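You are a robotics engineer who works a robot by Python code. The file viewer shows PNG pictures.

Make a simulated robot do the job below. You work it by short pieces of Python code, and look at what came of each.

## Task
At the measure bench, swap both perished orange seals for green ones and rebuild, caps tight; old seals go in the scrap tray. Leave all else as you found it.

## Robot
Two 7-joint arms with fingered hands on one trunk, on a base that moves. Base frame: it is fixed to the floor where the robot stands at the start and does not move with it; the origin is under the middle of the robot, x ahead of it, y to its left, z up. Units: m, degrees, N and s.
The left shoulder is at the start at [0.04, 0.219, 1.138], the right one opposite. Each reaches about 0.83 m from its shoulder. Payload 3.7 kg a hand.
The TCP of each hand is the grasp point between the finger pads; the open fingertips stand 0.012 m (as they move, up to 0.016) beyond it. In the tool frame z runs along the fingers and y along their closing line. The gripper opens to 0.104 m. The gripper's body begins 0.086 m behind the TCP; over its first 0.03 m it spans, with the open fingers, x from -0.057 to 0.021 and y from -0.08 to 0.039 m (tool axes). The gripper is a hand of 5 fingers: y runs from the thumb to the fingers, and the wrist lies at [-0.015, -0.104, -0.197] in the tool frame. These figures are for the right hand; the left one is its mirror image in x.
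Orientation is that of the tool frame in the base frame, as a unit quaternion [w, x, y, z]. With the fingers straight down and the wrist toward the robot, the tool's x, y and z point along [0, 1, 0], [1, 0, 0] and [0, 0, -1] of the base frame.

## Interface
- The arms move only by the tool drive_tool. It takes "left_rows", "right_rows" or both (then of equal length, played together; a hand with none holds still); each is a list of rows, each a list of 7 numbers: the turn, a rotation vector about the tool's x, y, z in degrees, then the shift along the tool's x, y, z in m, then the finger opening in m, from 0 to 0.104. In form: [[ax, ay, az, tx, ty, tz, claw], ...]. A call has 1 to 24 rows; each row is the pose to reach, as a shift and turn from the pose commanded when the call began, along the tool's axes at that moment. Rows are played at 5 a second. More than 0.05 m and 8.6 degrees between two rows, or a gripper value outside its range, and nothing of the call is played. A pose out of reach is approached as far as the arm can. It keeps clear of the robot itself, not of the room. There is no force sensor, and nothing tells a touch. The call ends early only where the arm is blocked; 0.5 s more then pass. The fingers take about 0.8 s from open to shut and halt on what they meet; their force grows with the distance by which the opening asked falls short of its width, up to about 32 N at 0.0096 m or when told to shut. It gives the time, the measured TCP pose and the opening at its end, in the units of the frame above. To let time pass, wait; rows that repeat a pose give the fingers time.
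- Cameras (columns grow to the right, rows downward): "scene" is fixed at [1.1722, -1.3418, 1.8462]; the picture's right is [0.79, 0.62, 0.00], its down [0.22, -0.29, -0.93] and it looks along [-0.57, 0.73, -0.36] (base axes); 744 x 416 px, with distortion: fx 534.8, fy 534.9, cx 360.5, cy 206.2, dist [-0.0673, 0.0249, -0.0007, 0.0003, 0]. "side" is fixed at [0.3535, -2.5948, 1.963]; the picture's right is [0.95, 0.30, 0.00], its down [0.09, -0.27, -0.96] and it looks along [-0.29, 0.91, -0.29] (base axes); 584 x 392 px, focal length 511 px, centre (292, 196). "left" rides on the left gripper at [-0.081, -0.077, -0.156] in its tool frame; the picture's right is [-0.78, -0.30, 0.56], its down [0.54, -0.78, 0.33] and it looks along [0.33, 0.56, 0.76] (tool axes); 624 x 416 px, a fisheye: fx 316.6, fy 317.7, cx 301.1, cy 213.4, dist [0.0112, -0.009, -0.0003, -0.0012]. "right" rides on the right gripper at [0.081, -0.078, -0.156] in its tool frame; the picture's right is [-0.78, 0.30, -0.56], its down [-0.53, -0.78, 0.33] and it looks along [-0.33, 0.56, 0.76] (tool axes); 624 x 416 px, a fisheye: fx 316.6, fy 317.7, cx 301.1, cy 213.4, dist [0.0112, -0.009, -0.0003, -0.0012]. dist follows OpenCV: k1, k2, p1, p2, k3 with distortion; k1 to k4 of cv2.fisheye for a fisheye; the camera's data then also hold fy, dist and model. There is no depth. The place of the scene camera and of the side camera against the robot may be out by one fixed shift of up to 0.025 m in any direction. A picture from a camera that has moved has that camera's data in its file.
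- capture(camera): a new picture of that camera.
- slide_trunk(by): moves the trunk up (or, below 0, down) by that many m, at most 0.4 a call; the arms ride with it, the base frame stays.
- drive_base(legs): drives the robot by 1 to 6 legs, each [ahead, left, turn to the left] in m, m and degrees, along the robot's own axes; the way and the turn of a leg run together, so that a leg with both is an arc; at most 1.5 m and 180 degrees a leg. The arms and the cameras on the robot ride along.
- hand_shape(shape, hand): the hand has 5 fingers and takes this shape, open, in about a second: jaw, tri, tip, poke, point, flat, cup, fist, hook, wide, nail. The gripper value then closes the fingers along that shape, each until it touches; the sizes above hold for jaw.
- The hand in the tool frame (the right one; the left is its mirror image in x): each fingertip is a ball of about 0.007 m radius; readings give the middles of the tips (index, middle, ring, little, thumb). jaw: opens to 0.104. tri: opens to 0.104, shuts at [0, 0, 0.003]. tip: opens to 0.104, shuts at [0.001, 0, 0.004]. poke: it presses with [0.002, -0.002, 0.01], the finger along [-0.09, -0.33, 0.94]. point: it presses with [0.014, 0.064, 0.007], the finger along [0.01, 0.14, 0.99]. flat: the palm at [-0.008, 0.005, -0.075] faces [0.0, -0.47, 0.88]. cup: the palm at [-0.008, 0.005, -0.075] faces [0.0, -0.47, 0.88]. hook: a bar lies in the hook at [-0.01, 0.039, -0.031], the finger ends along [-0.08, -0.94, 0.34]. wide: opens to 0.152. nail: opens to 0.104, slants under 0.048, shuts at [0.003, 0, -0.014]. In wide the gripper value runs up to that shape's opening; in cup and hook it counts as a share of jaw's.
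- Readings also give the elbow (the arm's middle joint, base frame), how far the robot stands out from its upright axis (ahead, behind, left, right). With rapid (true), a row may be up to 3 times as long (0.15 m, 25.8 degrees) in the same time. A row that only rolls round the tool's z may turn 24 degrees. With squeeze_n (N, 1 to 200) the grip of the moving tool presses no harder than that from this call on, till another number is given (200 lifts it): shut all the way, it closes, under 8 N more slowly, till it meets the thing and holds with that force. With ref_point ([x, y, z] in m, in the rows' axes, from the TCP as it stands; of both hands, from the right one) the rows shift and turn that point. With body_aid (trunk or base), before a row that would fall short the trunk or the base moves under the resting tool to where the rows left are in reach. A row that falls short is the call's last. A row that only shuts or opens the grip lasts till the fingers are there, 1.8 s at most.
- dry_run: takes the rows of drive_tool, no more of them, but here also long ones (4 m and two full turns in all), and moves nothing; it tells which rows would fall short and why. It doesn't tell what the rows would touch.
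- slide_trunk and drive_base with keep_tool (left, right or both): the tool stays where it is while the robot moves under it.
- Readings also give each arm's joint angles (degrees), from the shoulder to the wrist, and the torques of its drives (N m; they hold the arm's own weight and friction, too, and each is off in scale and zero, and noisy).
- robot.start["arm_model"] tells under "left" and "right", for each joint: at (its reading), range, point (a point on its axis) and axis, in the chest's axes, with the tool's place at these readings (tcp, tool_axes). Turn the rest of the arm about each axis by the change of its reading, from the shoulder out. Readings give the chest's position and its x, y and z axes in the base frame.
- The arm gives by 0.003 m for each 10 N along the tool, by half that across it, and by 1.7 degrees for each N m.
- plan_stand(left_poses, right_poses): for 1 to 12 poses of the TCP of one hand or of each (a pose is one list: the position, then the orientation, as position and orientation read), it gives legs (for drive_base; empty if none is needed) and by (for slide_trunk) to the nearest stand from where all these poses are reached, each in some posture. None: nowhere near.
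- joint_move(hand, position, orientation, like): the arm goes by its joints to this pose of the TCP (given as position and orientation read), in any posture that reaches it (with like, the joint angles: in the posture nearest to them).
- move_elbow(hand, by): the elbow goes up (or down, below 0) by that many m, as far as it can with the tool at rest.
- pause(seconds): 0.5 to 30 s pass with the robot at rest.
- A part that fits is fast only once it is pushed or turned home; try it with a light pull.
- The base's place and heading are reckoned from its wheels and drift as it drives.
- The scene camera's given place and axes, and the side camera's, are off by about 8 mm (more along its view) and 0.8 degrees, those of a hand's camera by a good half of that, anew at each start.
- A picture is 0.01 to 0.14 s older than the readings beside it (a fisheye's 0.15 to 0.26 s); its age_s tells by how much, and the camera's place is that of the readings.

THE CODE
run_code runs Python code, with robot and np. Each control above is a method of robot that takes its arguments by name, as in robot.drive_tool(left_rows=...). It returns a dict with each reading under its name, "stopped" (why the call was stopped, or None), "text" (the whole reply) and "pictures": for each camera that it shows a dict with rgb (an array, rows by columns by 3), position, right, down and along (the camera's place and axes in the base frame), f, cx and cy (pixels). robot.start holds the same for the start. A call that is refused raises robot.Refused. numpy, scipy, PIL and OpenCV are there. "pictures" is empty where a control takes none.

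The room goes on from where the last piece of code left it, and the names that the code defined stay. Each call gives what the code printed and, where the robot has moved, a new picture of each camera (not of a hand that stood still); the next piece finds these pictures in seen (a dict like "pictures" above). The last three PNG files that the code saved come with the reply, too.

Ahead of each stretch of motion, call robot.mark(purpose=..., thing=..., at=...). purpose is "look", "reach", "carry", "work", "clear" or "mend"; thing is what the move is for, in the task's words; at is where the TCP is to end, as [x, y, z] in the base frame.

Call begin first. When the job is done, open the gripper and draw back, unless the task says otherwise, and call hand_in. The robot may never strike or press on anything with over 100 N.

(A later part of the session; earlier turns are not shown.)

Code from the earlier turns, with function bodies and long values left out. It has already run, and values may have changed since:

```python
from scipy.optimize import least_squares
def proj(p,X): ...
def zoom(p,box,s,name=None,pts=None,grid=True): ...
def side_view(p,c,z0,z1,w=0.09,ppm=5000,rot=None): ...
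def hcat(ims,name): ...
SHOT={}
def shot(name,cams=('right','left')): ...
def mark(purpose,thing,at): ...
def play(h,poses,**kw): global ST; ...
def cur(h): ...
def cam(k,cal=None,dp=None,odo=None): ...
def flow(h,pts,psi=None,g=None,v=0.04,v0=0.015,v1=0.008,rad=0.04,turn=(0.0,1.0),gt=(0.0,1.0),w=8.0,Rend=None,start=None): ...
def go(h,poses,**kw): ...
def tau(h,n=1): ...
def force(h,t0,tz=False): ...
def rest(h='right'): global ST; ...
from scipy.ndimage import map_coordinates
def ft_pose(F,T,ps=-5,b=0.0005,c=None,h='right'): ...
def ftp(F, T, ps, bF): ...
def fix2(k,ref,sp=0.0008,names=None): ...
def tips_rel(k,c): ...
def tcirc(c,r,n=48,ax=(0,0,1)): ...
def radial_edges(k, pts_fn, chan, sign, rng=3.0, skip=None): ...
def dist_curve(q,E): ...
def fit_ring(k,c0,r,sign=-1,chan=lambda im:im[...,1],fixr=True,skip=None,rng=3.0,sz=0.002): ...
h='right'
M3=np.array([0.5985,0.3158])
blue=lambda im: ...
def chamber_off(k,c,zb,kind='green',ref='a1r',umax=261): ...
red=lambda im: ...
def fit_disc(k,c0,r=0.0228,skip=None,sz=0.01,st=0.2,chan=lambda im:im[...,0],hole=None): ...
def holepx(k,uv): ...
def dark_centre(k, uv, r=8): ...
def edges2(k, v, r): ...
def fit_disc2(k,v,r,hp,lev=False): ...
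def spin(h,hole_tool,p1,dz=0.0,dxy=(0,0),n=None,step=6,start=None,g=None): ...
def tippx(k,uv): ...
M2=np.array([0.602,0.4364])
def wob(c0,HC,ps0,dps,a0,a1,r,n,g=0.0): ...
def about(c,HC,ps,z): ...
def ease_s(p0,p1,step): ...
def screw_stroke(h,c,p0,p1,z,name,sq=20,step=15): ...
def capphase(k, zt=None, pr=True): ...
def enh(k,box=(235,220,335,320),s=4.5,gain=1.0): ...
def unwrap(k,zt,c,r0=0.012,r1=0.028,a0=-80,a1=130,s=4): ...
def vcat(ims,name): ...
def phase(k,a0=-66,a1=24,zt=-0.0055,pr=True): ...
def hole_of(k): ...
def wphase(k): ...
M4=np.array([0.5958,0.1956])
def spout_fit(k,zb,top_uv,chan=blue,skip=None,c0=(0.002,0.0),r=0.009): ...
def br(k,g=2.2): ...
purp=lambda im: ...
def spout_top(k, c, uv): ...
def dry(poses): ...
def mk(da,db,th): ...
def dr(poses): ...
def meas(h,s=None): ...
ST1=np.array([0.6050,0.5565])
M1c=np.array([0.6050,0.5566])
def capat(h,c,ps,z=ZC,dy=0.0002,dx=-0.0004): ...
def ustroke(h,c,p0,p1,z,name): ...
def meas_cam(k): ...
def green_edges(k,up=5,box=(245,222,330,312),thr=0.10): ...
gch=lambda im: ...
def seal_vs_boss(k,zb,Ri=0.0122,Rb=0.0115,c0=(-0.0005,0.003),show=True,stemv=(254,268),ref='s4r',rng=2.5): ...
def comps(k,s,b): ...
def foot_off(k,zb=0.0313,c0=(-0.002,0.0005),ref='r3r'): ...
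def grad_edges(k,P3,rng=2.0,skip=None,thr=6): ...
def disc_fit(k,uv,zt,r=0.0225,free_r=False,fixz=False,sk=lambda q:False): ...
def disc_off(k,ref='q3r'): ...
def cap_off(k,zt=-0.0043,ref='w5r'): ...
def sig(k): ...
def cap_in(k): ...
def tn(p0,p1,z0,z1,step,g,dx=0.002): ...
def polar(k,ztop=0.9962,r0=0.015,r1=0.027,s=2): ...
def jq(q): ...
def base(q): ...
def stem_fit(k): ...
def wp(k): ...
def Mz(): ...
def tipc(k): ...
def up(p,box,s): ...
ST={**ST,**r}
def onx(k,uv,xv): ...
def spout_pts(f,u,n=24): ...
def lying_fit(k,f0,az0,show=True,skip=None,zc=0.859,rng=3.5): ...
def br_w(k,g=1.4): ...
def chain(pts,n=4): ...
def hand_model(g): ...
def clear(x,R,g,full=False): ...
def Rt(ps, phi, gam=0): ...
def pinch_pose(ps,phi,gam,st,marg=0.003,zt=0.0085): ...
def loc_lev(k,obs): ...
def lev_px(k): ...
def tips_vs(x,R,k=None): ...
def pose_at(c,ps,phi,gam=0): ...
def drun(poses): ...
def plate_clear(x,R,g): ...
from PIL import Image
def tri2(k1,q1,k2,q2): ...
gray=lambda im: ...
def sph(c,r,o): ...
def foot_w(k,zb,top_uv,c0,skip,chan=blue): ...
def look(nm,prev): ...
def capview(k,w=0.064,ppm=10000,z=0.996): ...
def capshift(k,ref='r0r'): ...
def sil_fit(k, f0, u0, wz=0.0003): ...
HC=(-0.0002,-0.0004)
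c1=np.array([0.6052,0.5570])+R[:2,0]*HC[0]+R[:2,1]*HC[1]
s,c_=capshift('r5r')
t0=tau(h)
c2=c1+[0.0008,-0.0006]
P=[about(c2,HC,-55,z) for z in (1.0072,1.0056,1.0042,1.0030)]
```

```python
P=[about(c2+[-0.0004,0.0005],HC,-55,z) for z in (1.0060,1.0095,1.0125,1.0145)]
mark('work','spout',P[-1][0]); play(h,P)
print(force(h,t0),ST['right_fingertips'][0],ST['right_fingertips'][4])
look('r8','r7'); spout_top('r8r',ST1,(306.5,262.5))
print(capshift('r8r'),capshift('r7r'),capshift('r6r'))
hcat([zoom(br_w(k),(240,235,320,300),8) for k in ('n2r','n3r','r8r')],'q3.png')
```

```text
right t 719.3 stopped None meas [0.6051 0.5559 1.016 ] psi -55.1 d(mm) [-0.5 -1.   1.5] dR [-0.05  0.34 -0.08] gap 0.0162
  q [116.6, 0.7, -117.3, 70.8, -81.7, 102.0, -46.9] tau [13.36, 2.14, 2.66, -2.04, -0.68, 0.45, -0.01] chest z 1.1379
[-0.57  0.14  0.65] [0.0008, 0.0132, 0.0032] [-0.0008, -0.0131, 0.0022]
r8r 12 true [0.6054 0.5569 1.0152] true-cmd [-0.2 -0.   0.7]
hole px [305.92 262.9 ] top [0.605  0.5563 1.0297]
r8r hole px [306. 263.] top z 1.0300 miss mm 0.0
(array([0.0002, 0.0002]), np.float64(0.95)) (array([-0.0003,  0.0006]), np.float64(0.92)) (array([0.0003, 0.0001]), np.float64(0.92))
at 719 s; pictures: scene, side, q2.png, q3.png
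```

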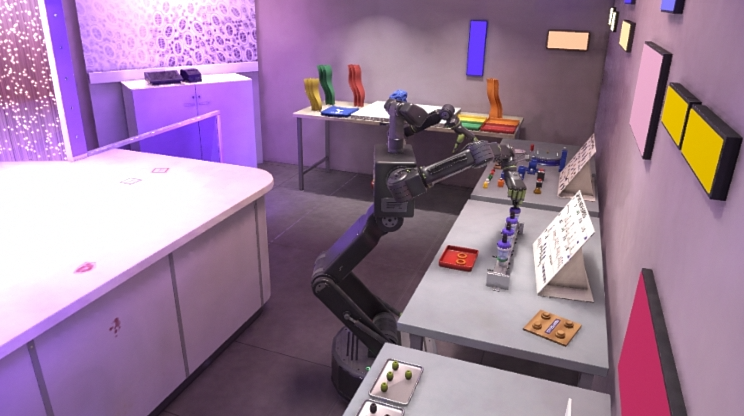

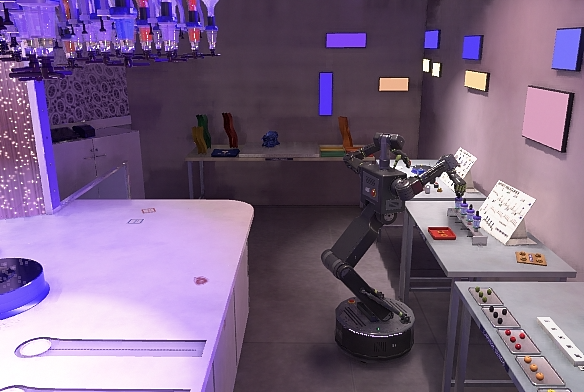

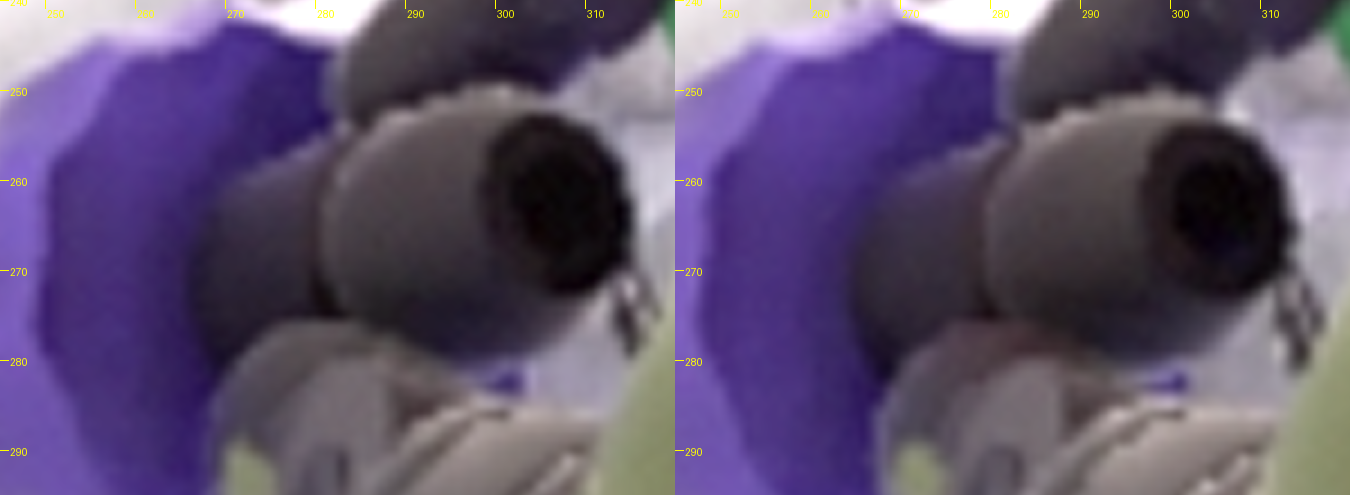

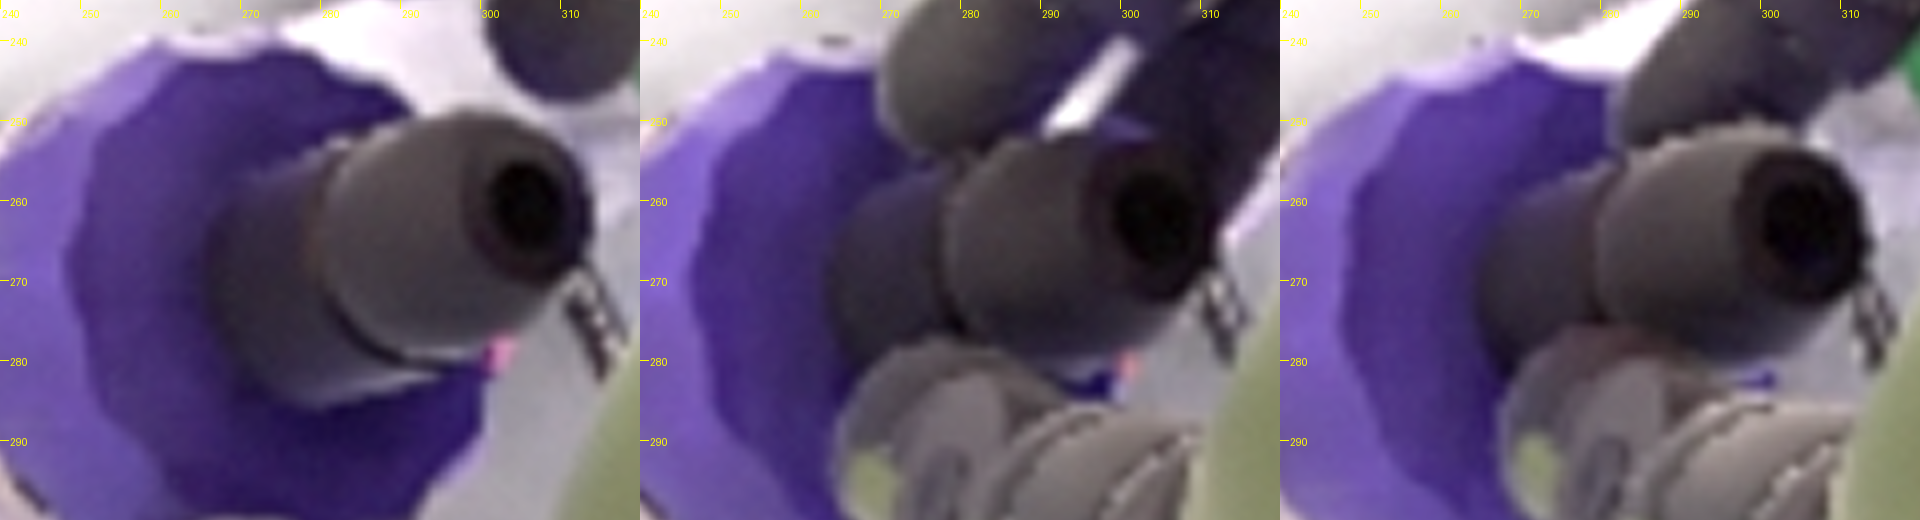

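```python
P=[about(c2+[-0.0004,0.0005],HC,-55,z) for z in (1.0158,1.0170,1.0180,1.0188)]
mark('work','spout',P[-1][0]); play(h,P)
print(force(h,t0),ST['right_fingertips'][0],ST['right_fingertips'][4])
look('r9','r8'); spout_top('r9r',ST1,(306,263))
```

```text
right t 720.3 stopped None meas [0.6046 0.556  1.0165] psi -55.0 d(mm) [-1.  -0.9 -2.3] dR [-0.16  0.32  0.02] gap 0.0158
  q [116.8, 0.7, -117.2, 70.9, -81.6, 102.2, -46.9] tau [16.94, 3.69, 3.67, -2.87, -1.87, 0.75, 0.21] chest z 1.1375
[-2.67 -0.15 -6.25] [0.0008, 0.0132, 0.0032] [0.0005, -0.0124, 0.0013]
r9r 12 true [0.6051 0.5567 1.0161] true-cmd [-0.5 -0.2 -2.7]
hole px [304.47 263.12] top [0.605  0.5571 1.0306]
r9r hole px [304.5 263.1] top z 1.0297 miss mm 0.1
at 720 s; pictures: scene, side, q2.png
```

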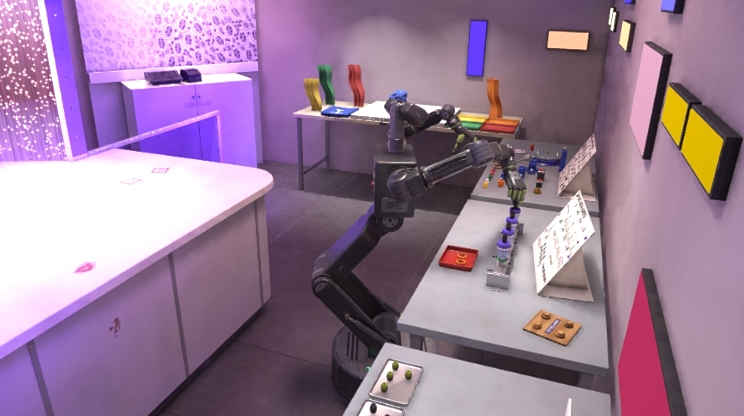

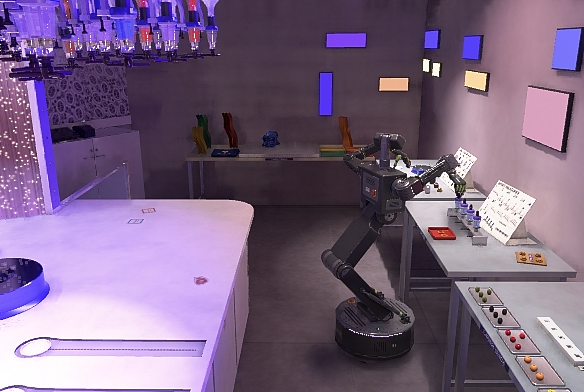

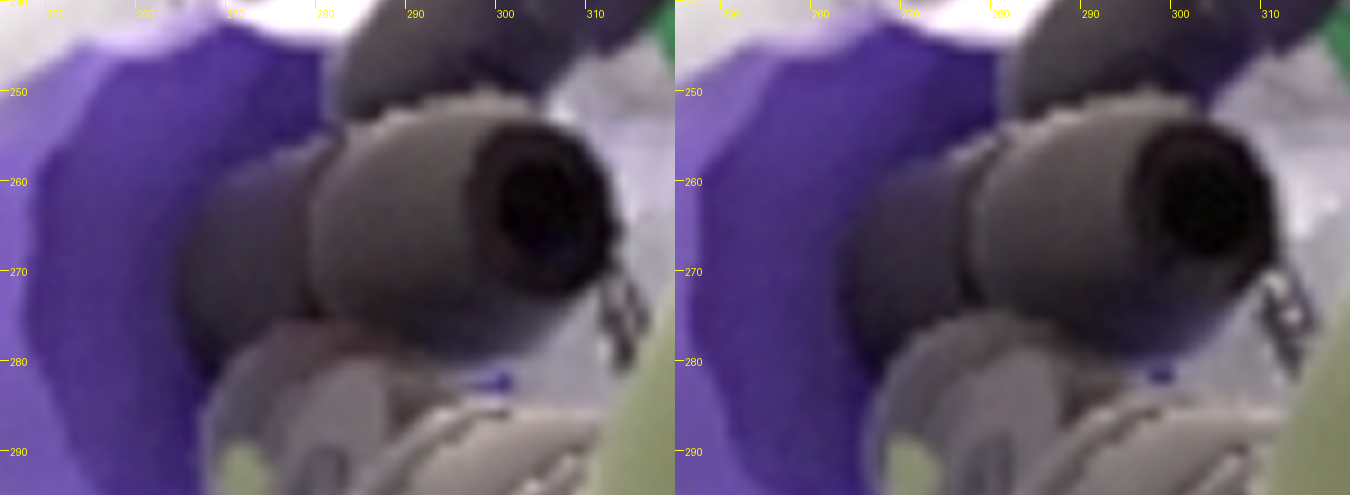

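```python
def lum(k): return SHOT[k]['rgb'].astype(float)@[0.3,0.59,0.11]
def capfit(k,a0=50,a1=215,z=0.996):
    p=cam(k); G=np.log(lum(k)+8); A=np.radians(np.arange(a0,a1,2.)); rr=np.arange(0.0168,0.0215,0.00005); out=[]
    for a in A:
        dv=np.array([np.sin(a),-np.cos(a),0]); q=proj(p,np.r_[ST1,z]+rr[:,None]*dv); v=map_coordinates(G,[q[:,1],q[:,0]],order=3); d=np.gradient(v); j=d.argmax(); out.append((a,rr[j],d[j]))
    o=np.array(out); a=o[:,0]
    M=np.c_[np.sin(a),-np.cos(a),np.cos(12*a),np.sin(12*a),a*0+1]
    f=lambda v:np.r_[(M@v-o[:,1])/0.0002,(v[4]-0.0192)/0.00003]
    s=least_squares(f,[0,0,0,0,0.0192],loss='soft_l1',x_scale=0.001); return s.x,np.median(abs(s.fun))*0.2
def groovefit(k,a0=135,a1=215,z=1.016):
    p=cam(k); G=np.log(lum(k)+8); A=np.radians(np.arange(a0,a1,3.)); rr=np.arange(0.0065,0.0125,0.00005); out=[]
    for a in A:
        dv=np.array([np.sin(a),-np.cos(a),0]); q=proj(p,np.r_[ST1,z]+rr[:,None]*dv); v=map_coordinates(G,[q[:,1],q[:,0]],order=3); d=np.gradient(v); j=d.argmin(); out.append((a,rr[j]))
    o=np.array(out); return np.median(o[:,1])
def rimfit(k):
    # far edge of the spout's tip against the bright bench
    p=cam(k); G=lum(k); out=[]; rr=np.arange(0.003,0.009,0.00005)
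    for a in np.radians(np.arange(-15,16,3.)):
        dv=np.array([np.sin(a),-np.cos(a),0]); q=proj(p,np.r_[ST1,1.028]+rr[:,None]*dv); v=map_coordinates(G,[q[:,1],q[:,0]],order=3); out.append(rr[np.gradient(v).argmax()])
    return np.median(out)
for k in ('n2r','n3r','r5r','r6r','r7r','r8r','r9r'):
    v,res=capfit(k); g=groovefit(k); r_=rimfit(k)
    print(k,'cap c',(v[:2]*1000).round(2),'res %.2f'%res,'groove edge b %.2f'%(g*1000),'rel %.2f'%((g-v[1])*1000),'rim %.2f rel %.2f'%(r_*1000,(-r_-v[1])*1000))
```

```text
n2r cap c [0.57 0.68] res 0.14 groove edge b 10.00 rel 9.32 rim 5.85 rel -6.53
n3r cap c [0.61 0.34] res 0.18 groove edge b 9.75 rel 9.41 rim 6.40 rel -6.74
r5r cap c [0.19 0.04] res 0.10 groove edge b 6.55 rel 6.51 rim 8.95 rel -8.99
r6r cap c [ 0.16 -0.17] res 0.16 groove edge b 9.25 rel 9.42 rim 6.80 rel -6.63
r7r cap c [-0.    0.32] res 0.21 groove edge b 9.30 rel 8.98 rim 6.50 rel -6.82
r8r cap c [ 0.08 -0.11] res 0.14 groove edge b 9.05 rel 9.16 rim 6.80 rel -6.69
r9r cap c [ 0.07 -0.15] res 0.14 groove edge b 9.25 rel 9.40 rim 6.65 rel -6.50
at 720 s; pictures: none, as the robot has not moved
```

```python
cc=c2+[-0.0004,0.0005]
xu,Ru,_=about(cc,HC,-55,1.0150)
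P=[about(cc,HC,-55,1.0168),(xu,Ru,0.0),(xu,Ru,0.017),(xu,Ru,0.026),(xu,Ru,0.036)]
P2=flow(h,[xu+[0,0,0.05],(0.50,0.50,1.10)],g=0.06,v=0.035,v0=0.008,v1=0.010,rad=0.025,gt=(0,0.6),start=(xu,Ru,0.036))
print(drun(P+P2),np.array([p[0] for p in P2]).round(3))
mark('clear','spout',P2[-1][0]); go(h,P+P2); rest()
shot('e0',[h]); fix2('e0r','x6r')
Image.fromarray(SHOT['e0r']['rgb']).resize((1248,832),Image.LANCZOS).save('e0.png')
```

```text
ok [[0.606 0.557 1.027]
 [0.605 0.557 1.047]
 [0.592 0.55  1.068]
 [0.566 0.536 1.078]
 [0.543 0.523 1.086]
 [0.525 0.513 1.092]
 [0.51  0.506 1.097]
 [0.5   0.5   1.1  ]]
right t 724.2 stopped None meas [0.4988 0.4999 1.1   ] psi -55.0 d(mm) [-1.2 -0.1  0. ] dR [0.1  0.13 0.02] gap 0.0605
  q [135.5, 9.7, -113.0, 96.7, -66.4, 106.4, -35.2] tau [9.79, 2.33, 2.66, -2.41, -0.57, 0.68, 0.06] chest z 1.1372
right t 724.7 stopped None meas [0.4988 0.5001 1.0998] psi -55.0 d(mm) [-1.2  0.1 -0.2] dR [0.08 0.24 0.02] gap 0.0605
  q [135.4, 9.7, -113.0, 96.6, -66.4, 106.4, -35.3] tau [9.91, 2.69, 2.61, -2.67, -0.69, 0.63, 0.02] chest z 1.1372
e0r 11 true [0.4993 0.5004 1.0999] true-cmd [-0.7  0.4 -0.1]
at 725 s; pictures: scene, right, side, e0.png
```

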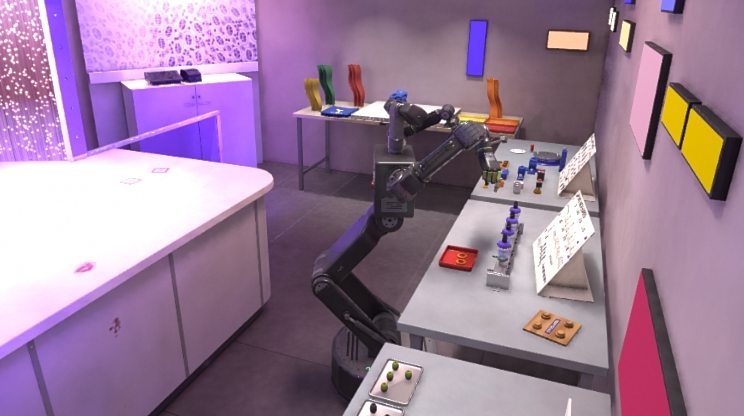

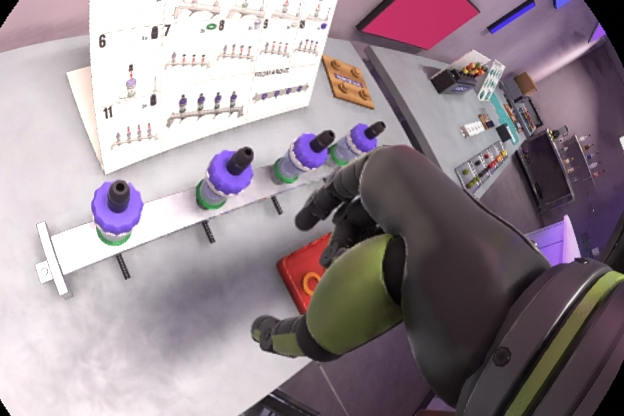

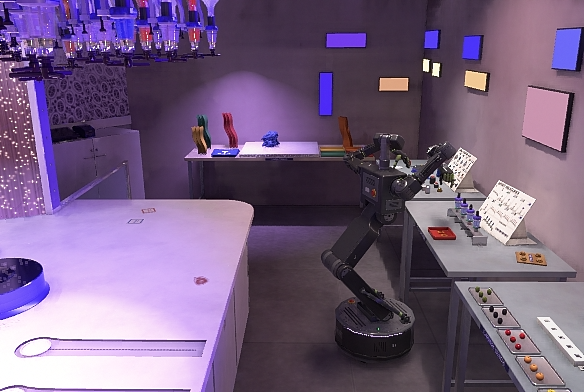

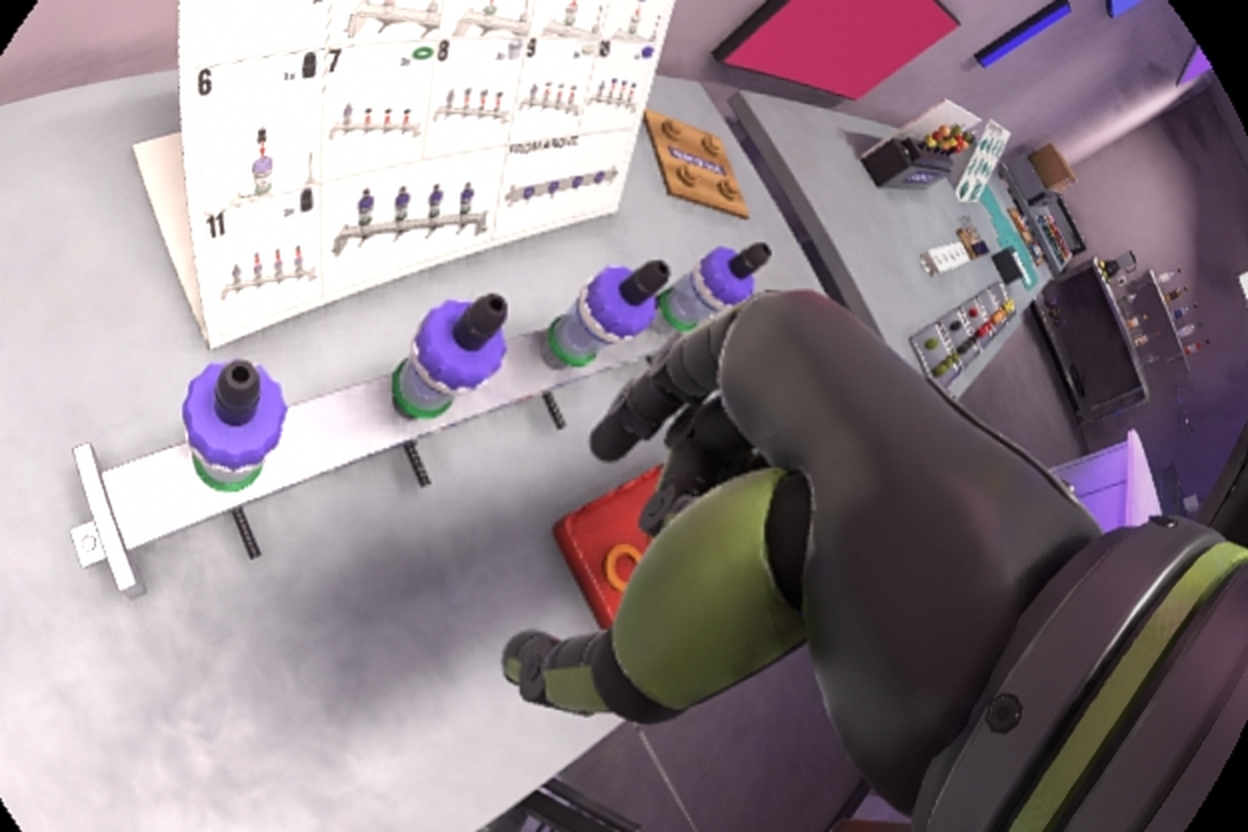

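```python
s1=robot.capture(camera='scene')['pictures']['scene']; s0=robot.start['pictures']['scene']
box=(420,180,610,360)
hcat([up(s0,box,5),up(s1,box,5)],'f1.png')
hcat([side_view(cam('e0r'),c[:2],0.89,1.04,w=0.07,ppm=5500) for c in (M1c,M2,M3,M4)],'f2.png')
hcat([side_view(cam('q5r'),c[:2],0.89,1.02,w=0.07,ppm=5500) for c in (M1c,M2,M3)]+[side_view(cam('q9r'),c[:2],0.89,1.02,w=0.07,ppm=5500) for c in (M2,M3)],'f3.png')
print(ST['left_opening'] if 'left_opening' in ST else [k for k in ST if 'left' in k])
```

```text
['left_position', 'left_orientation', 'left_finger_gap', 'left_shape', 'left_fingertips', 'left_joint angles', 'left_joint torques', 'left_elbow', 'trunk travel left (down, up)']
at 725 s; pictures: f1.png, f2.png, f3.png
```

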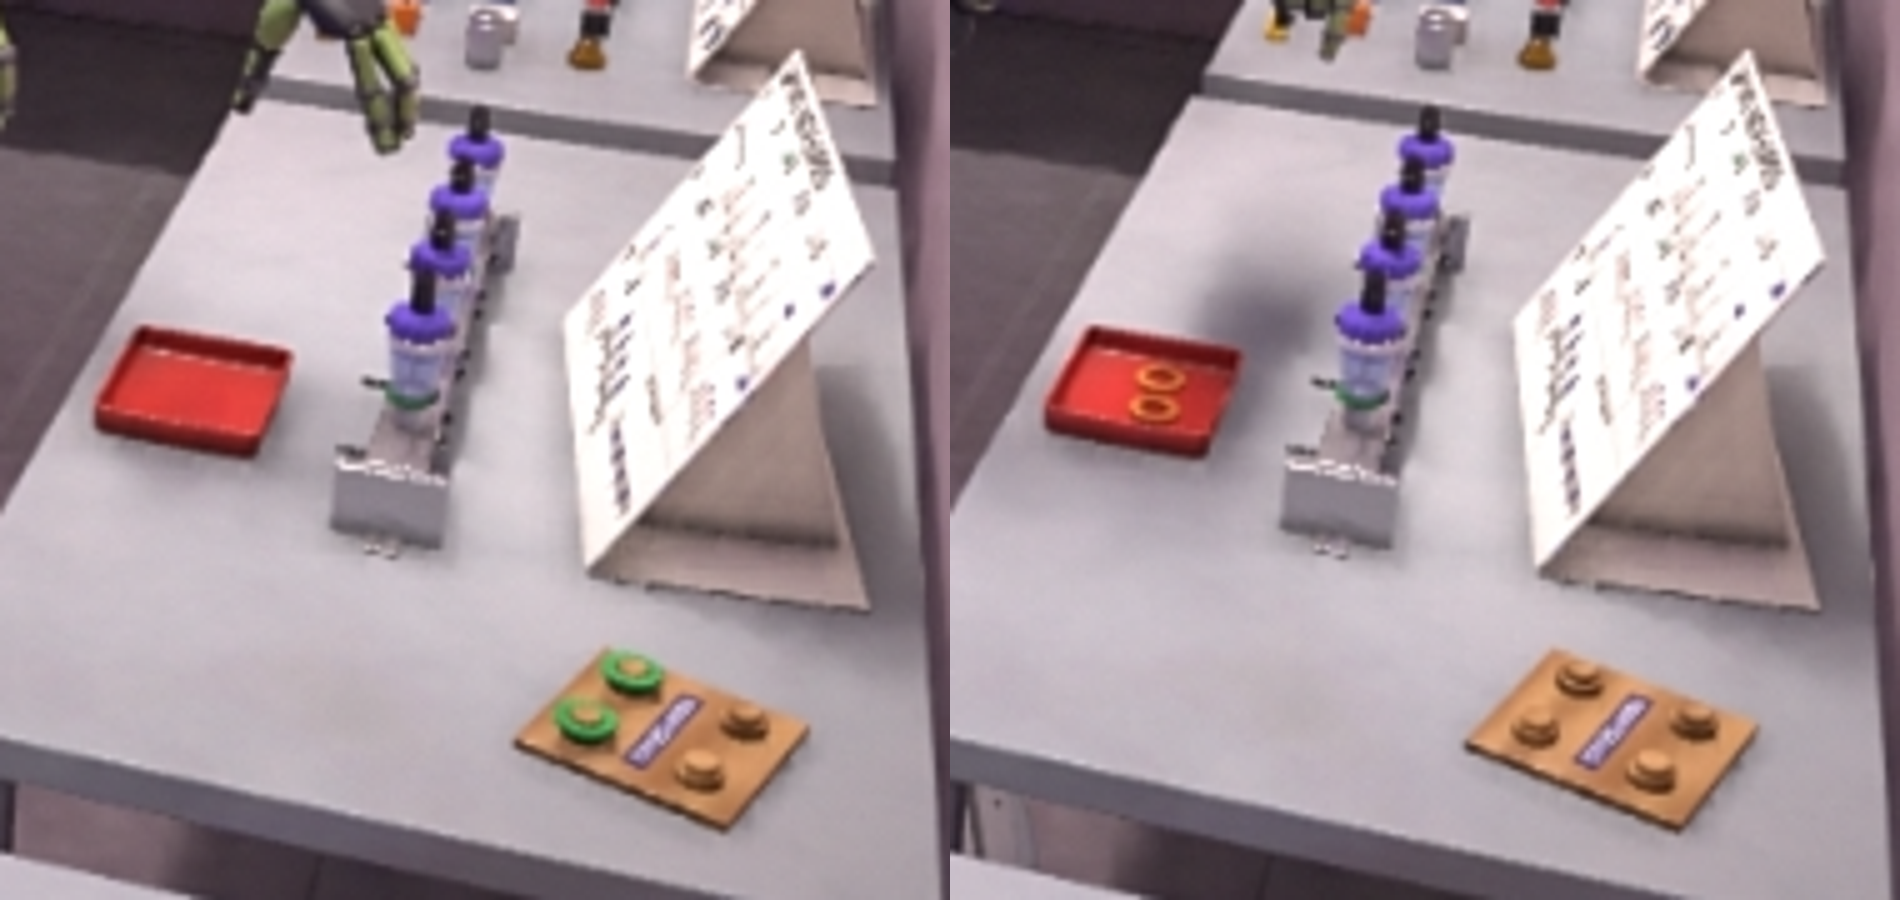

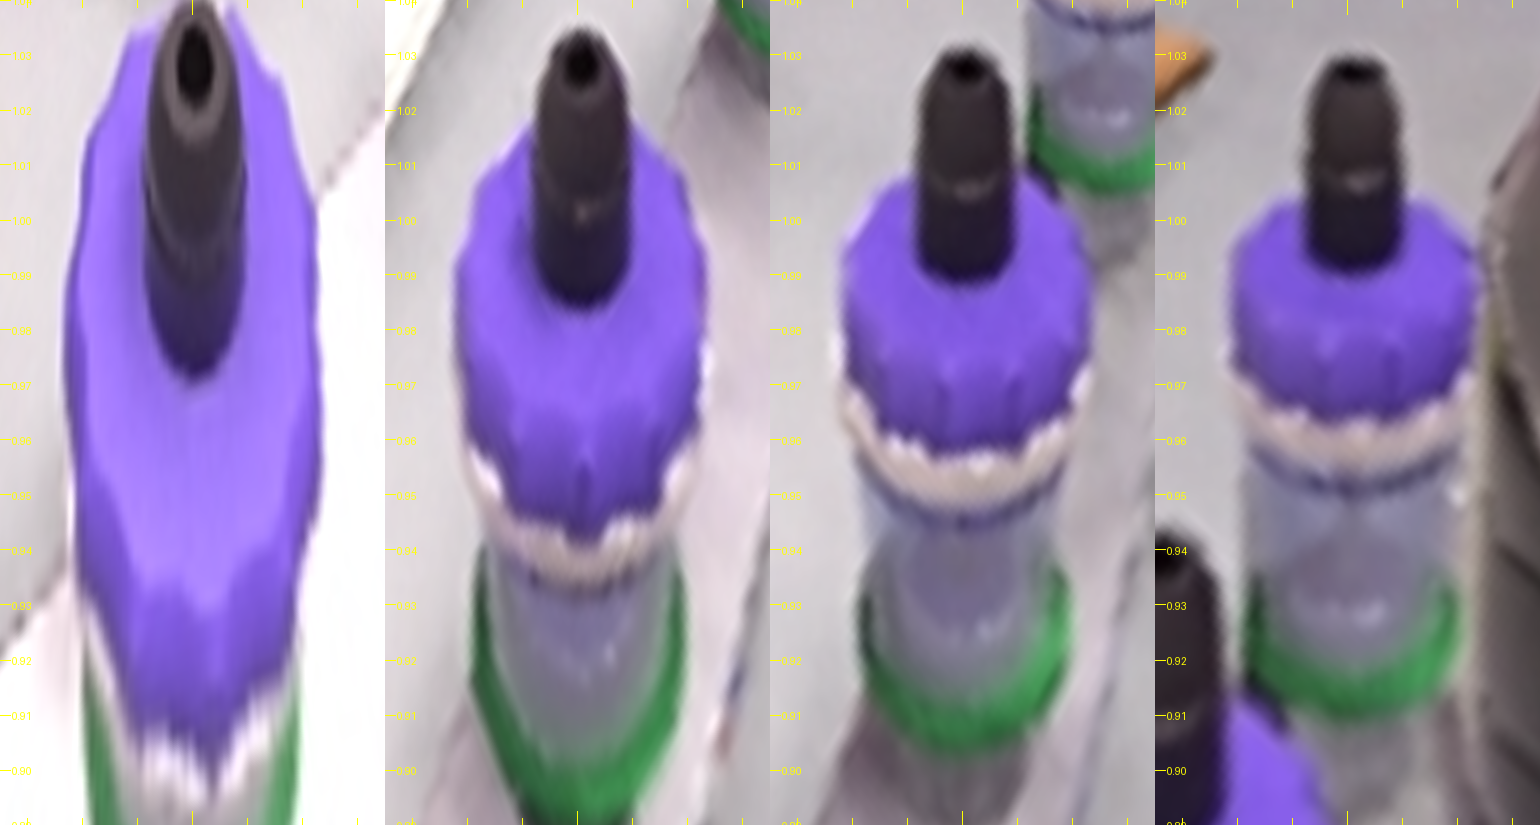

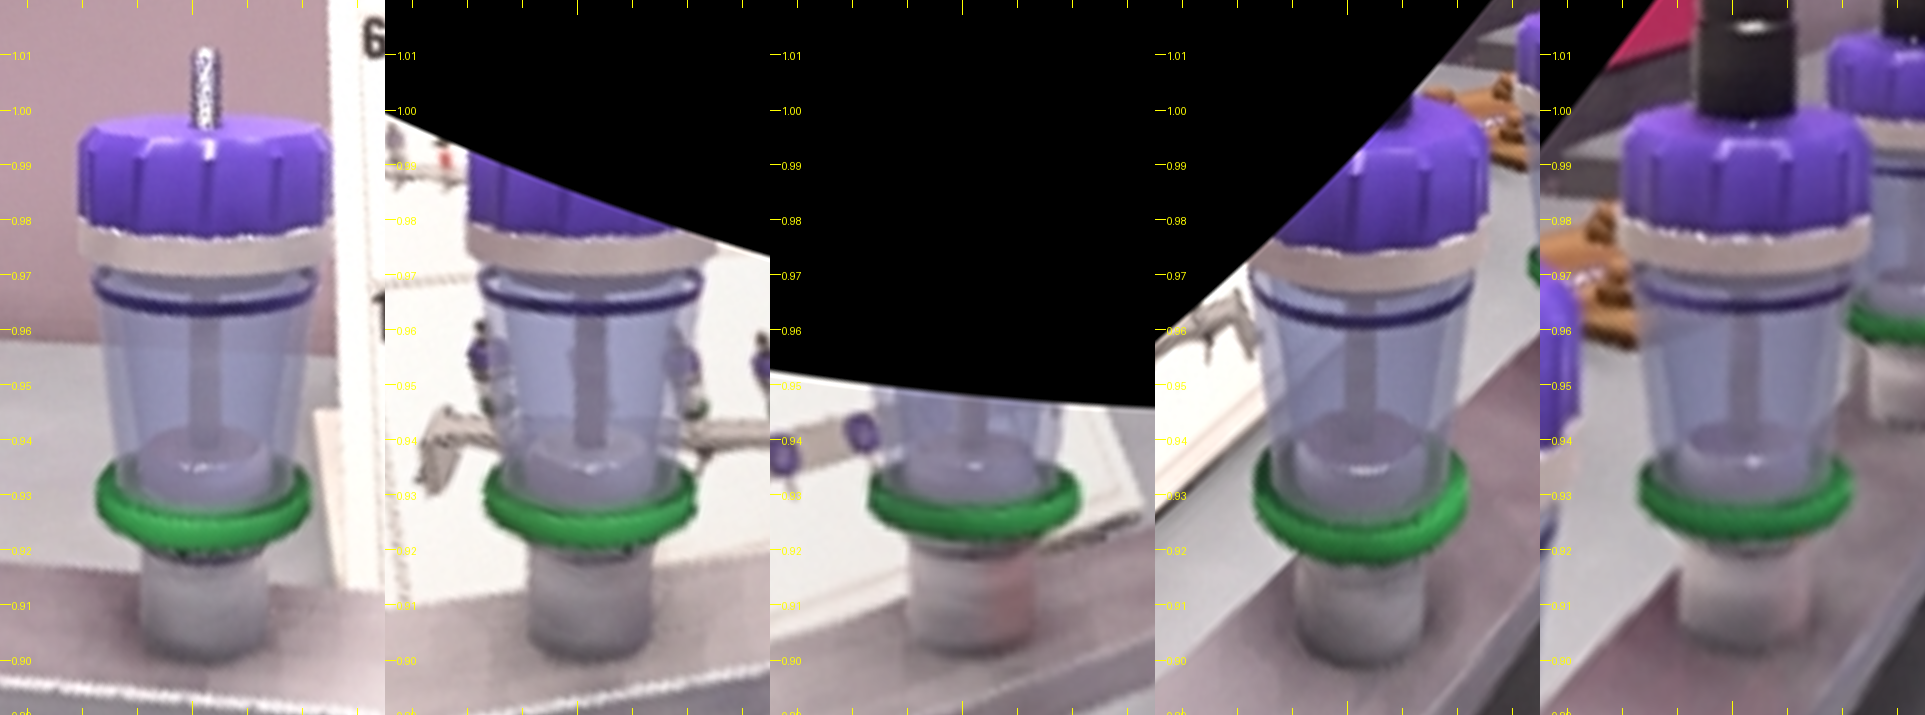

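Request:
hand_in()

```text
Handed in.
```

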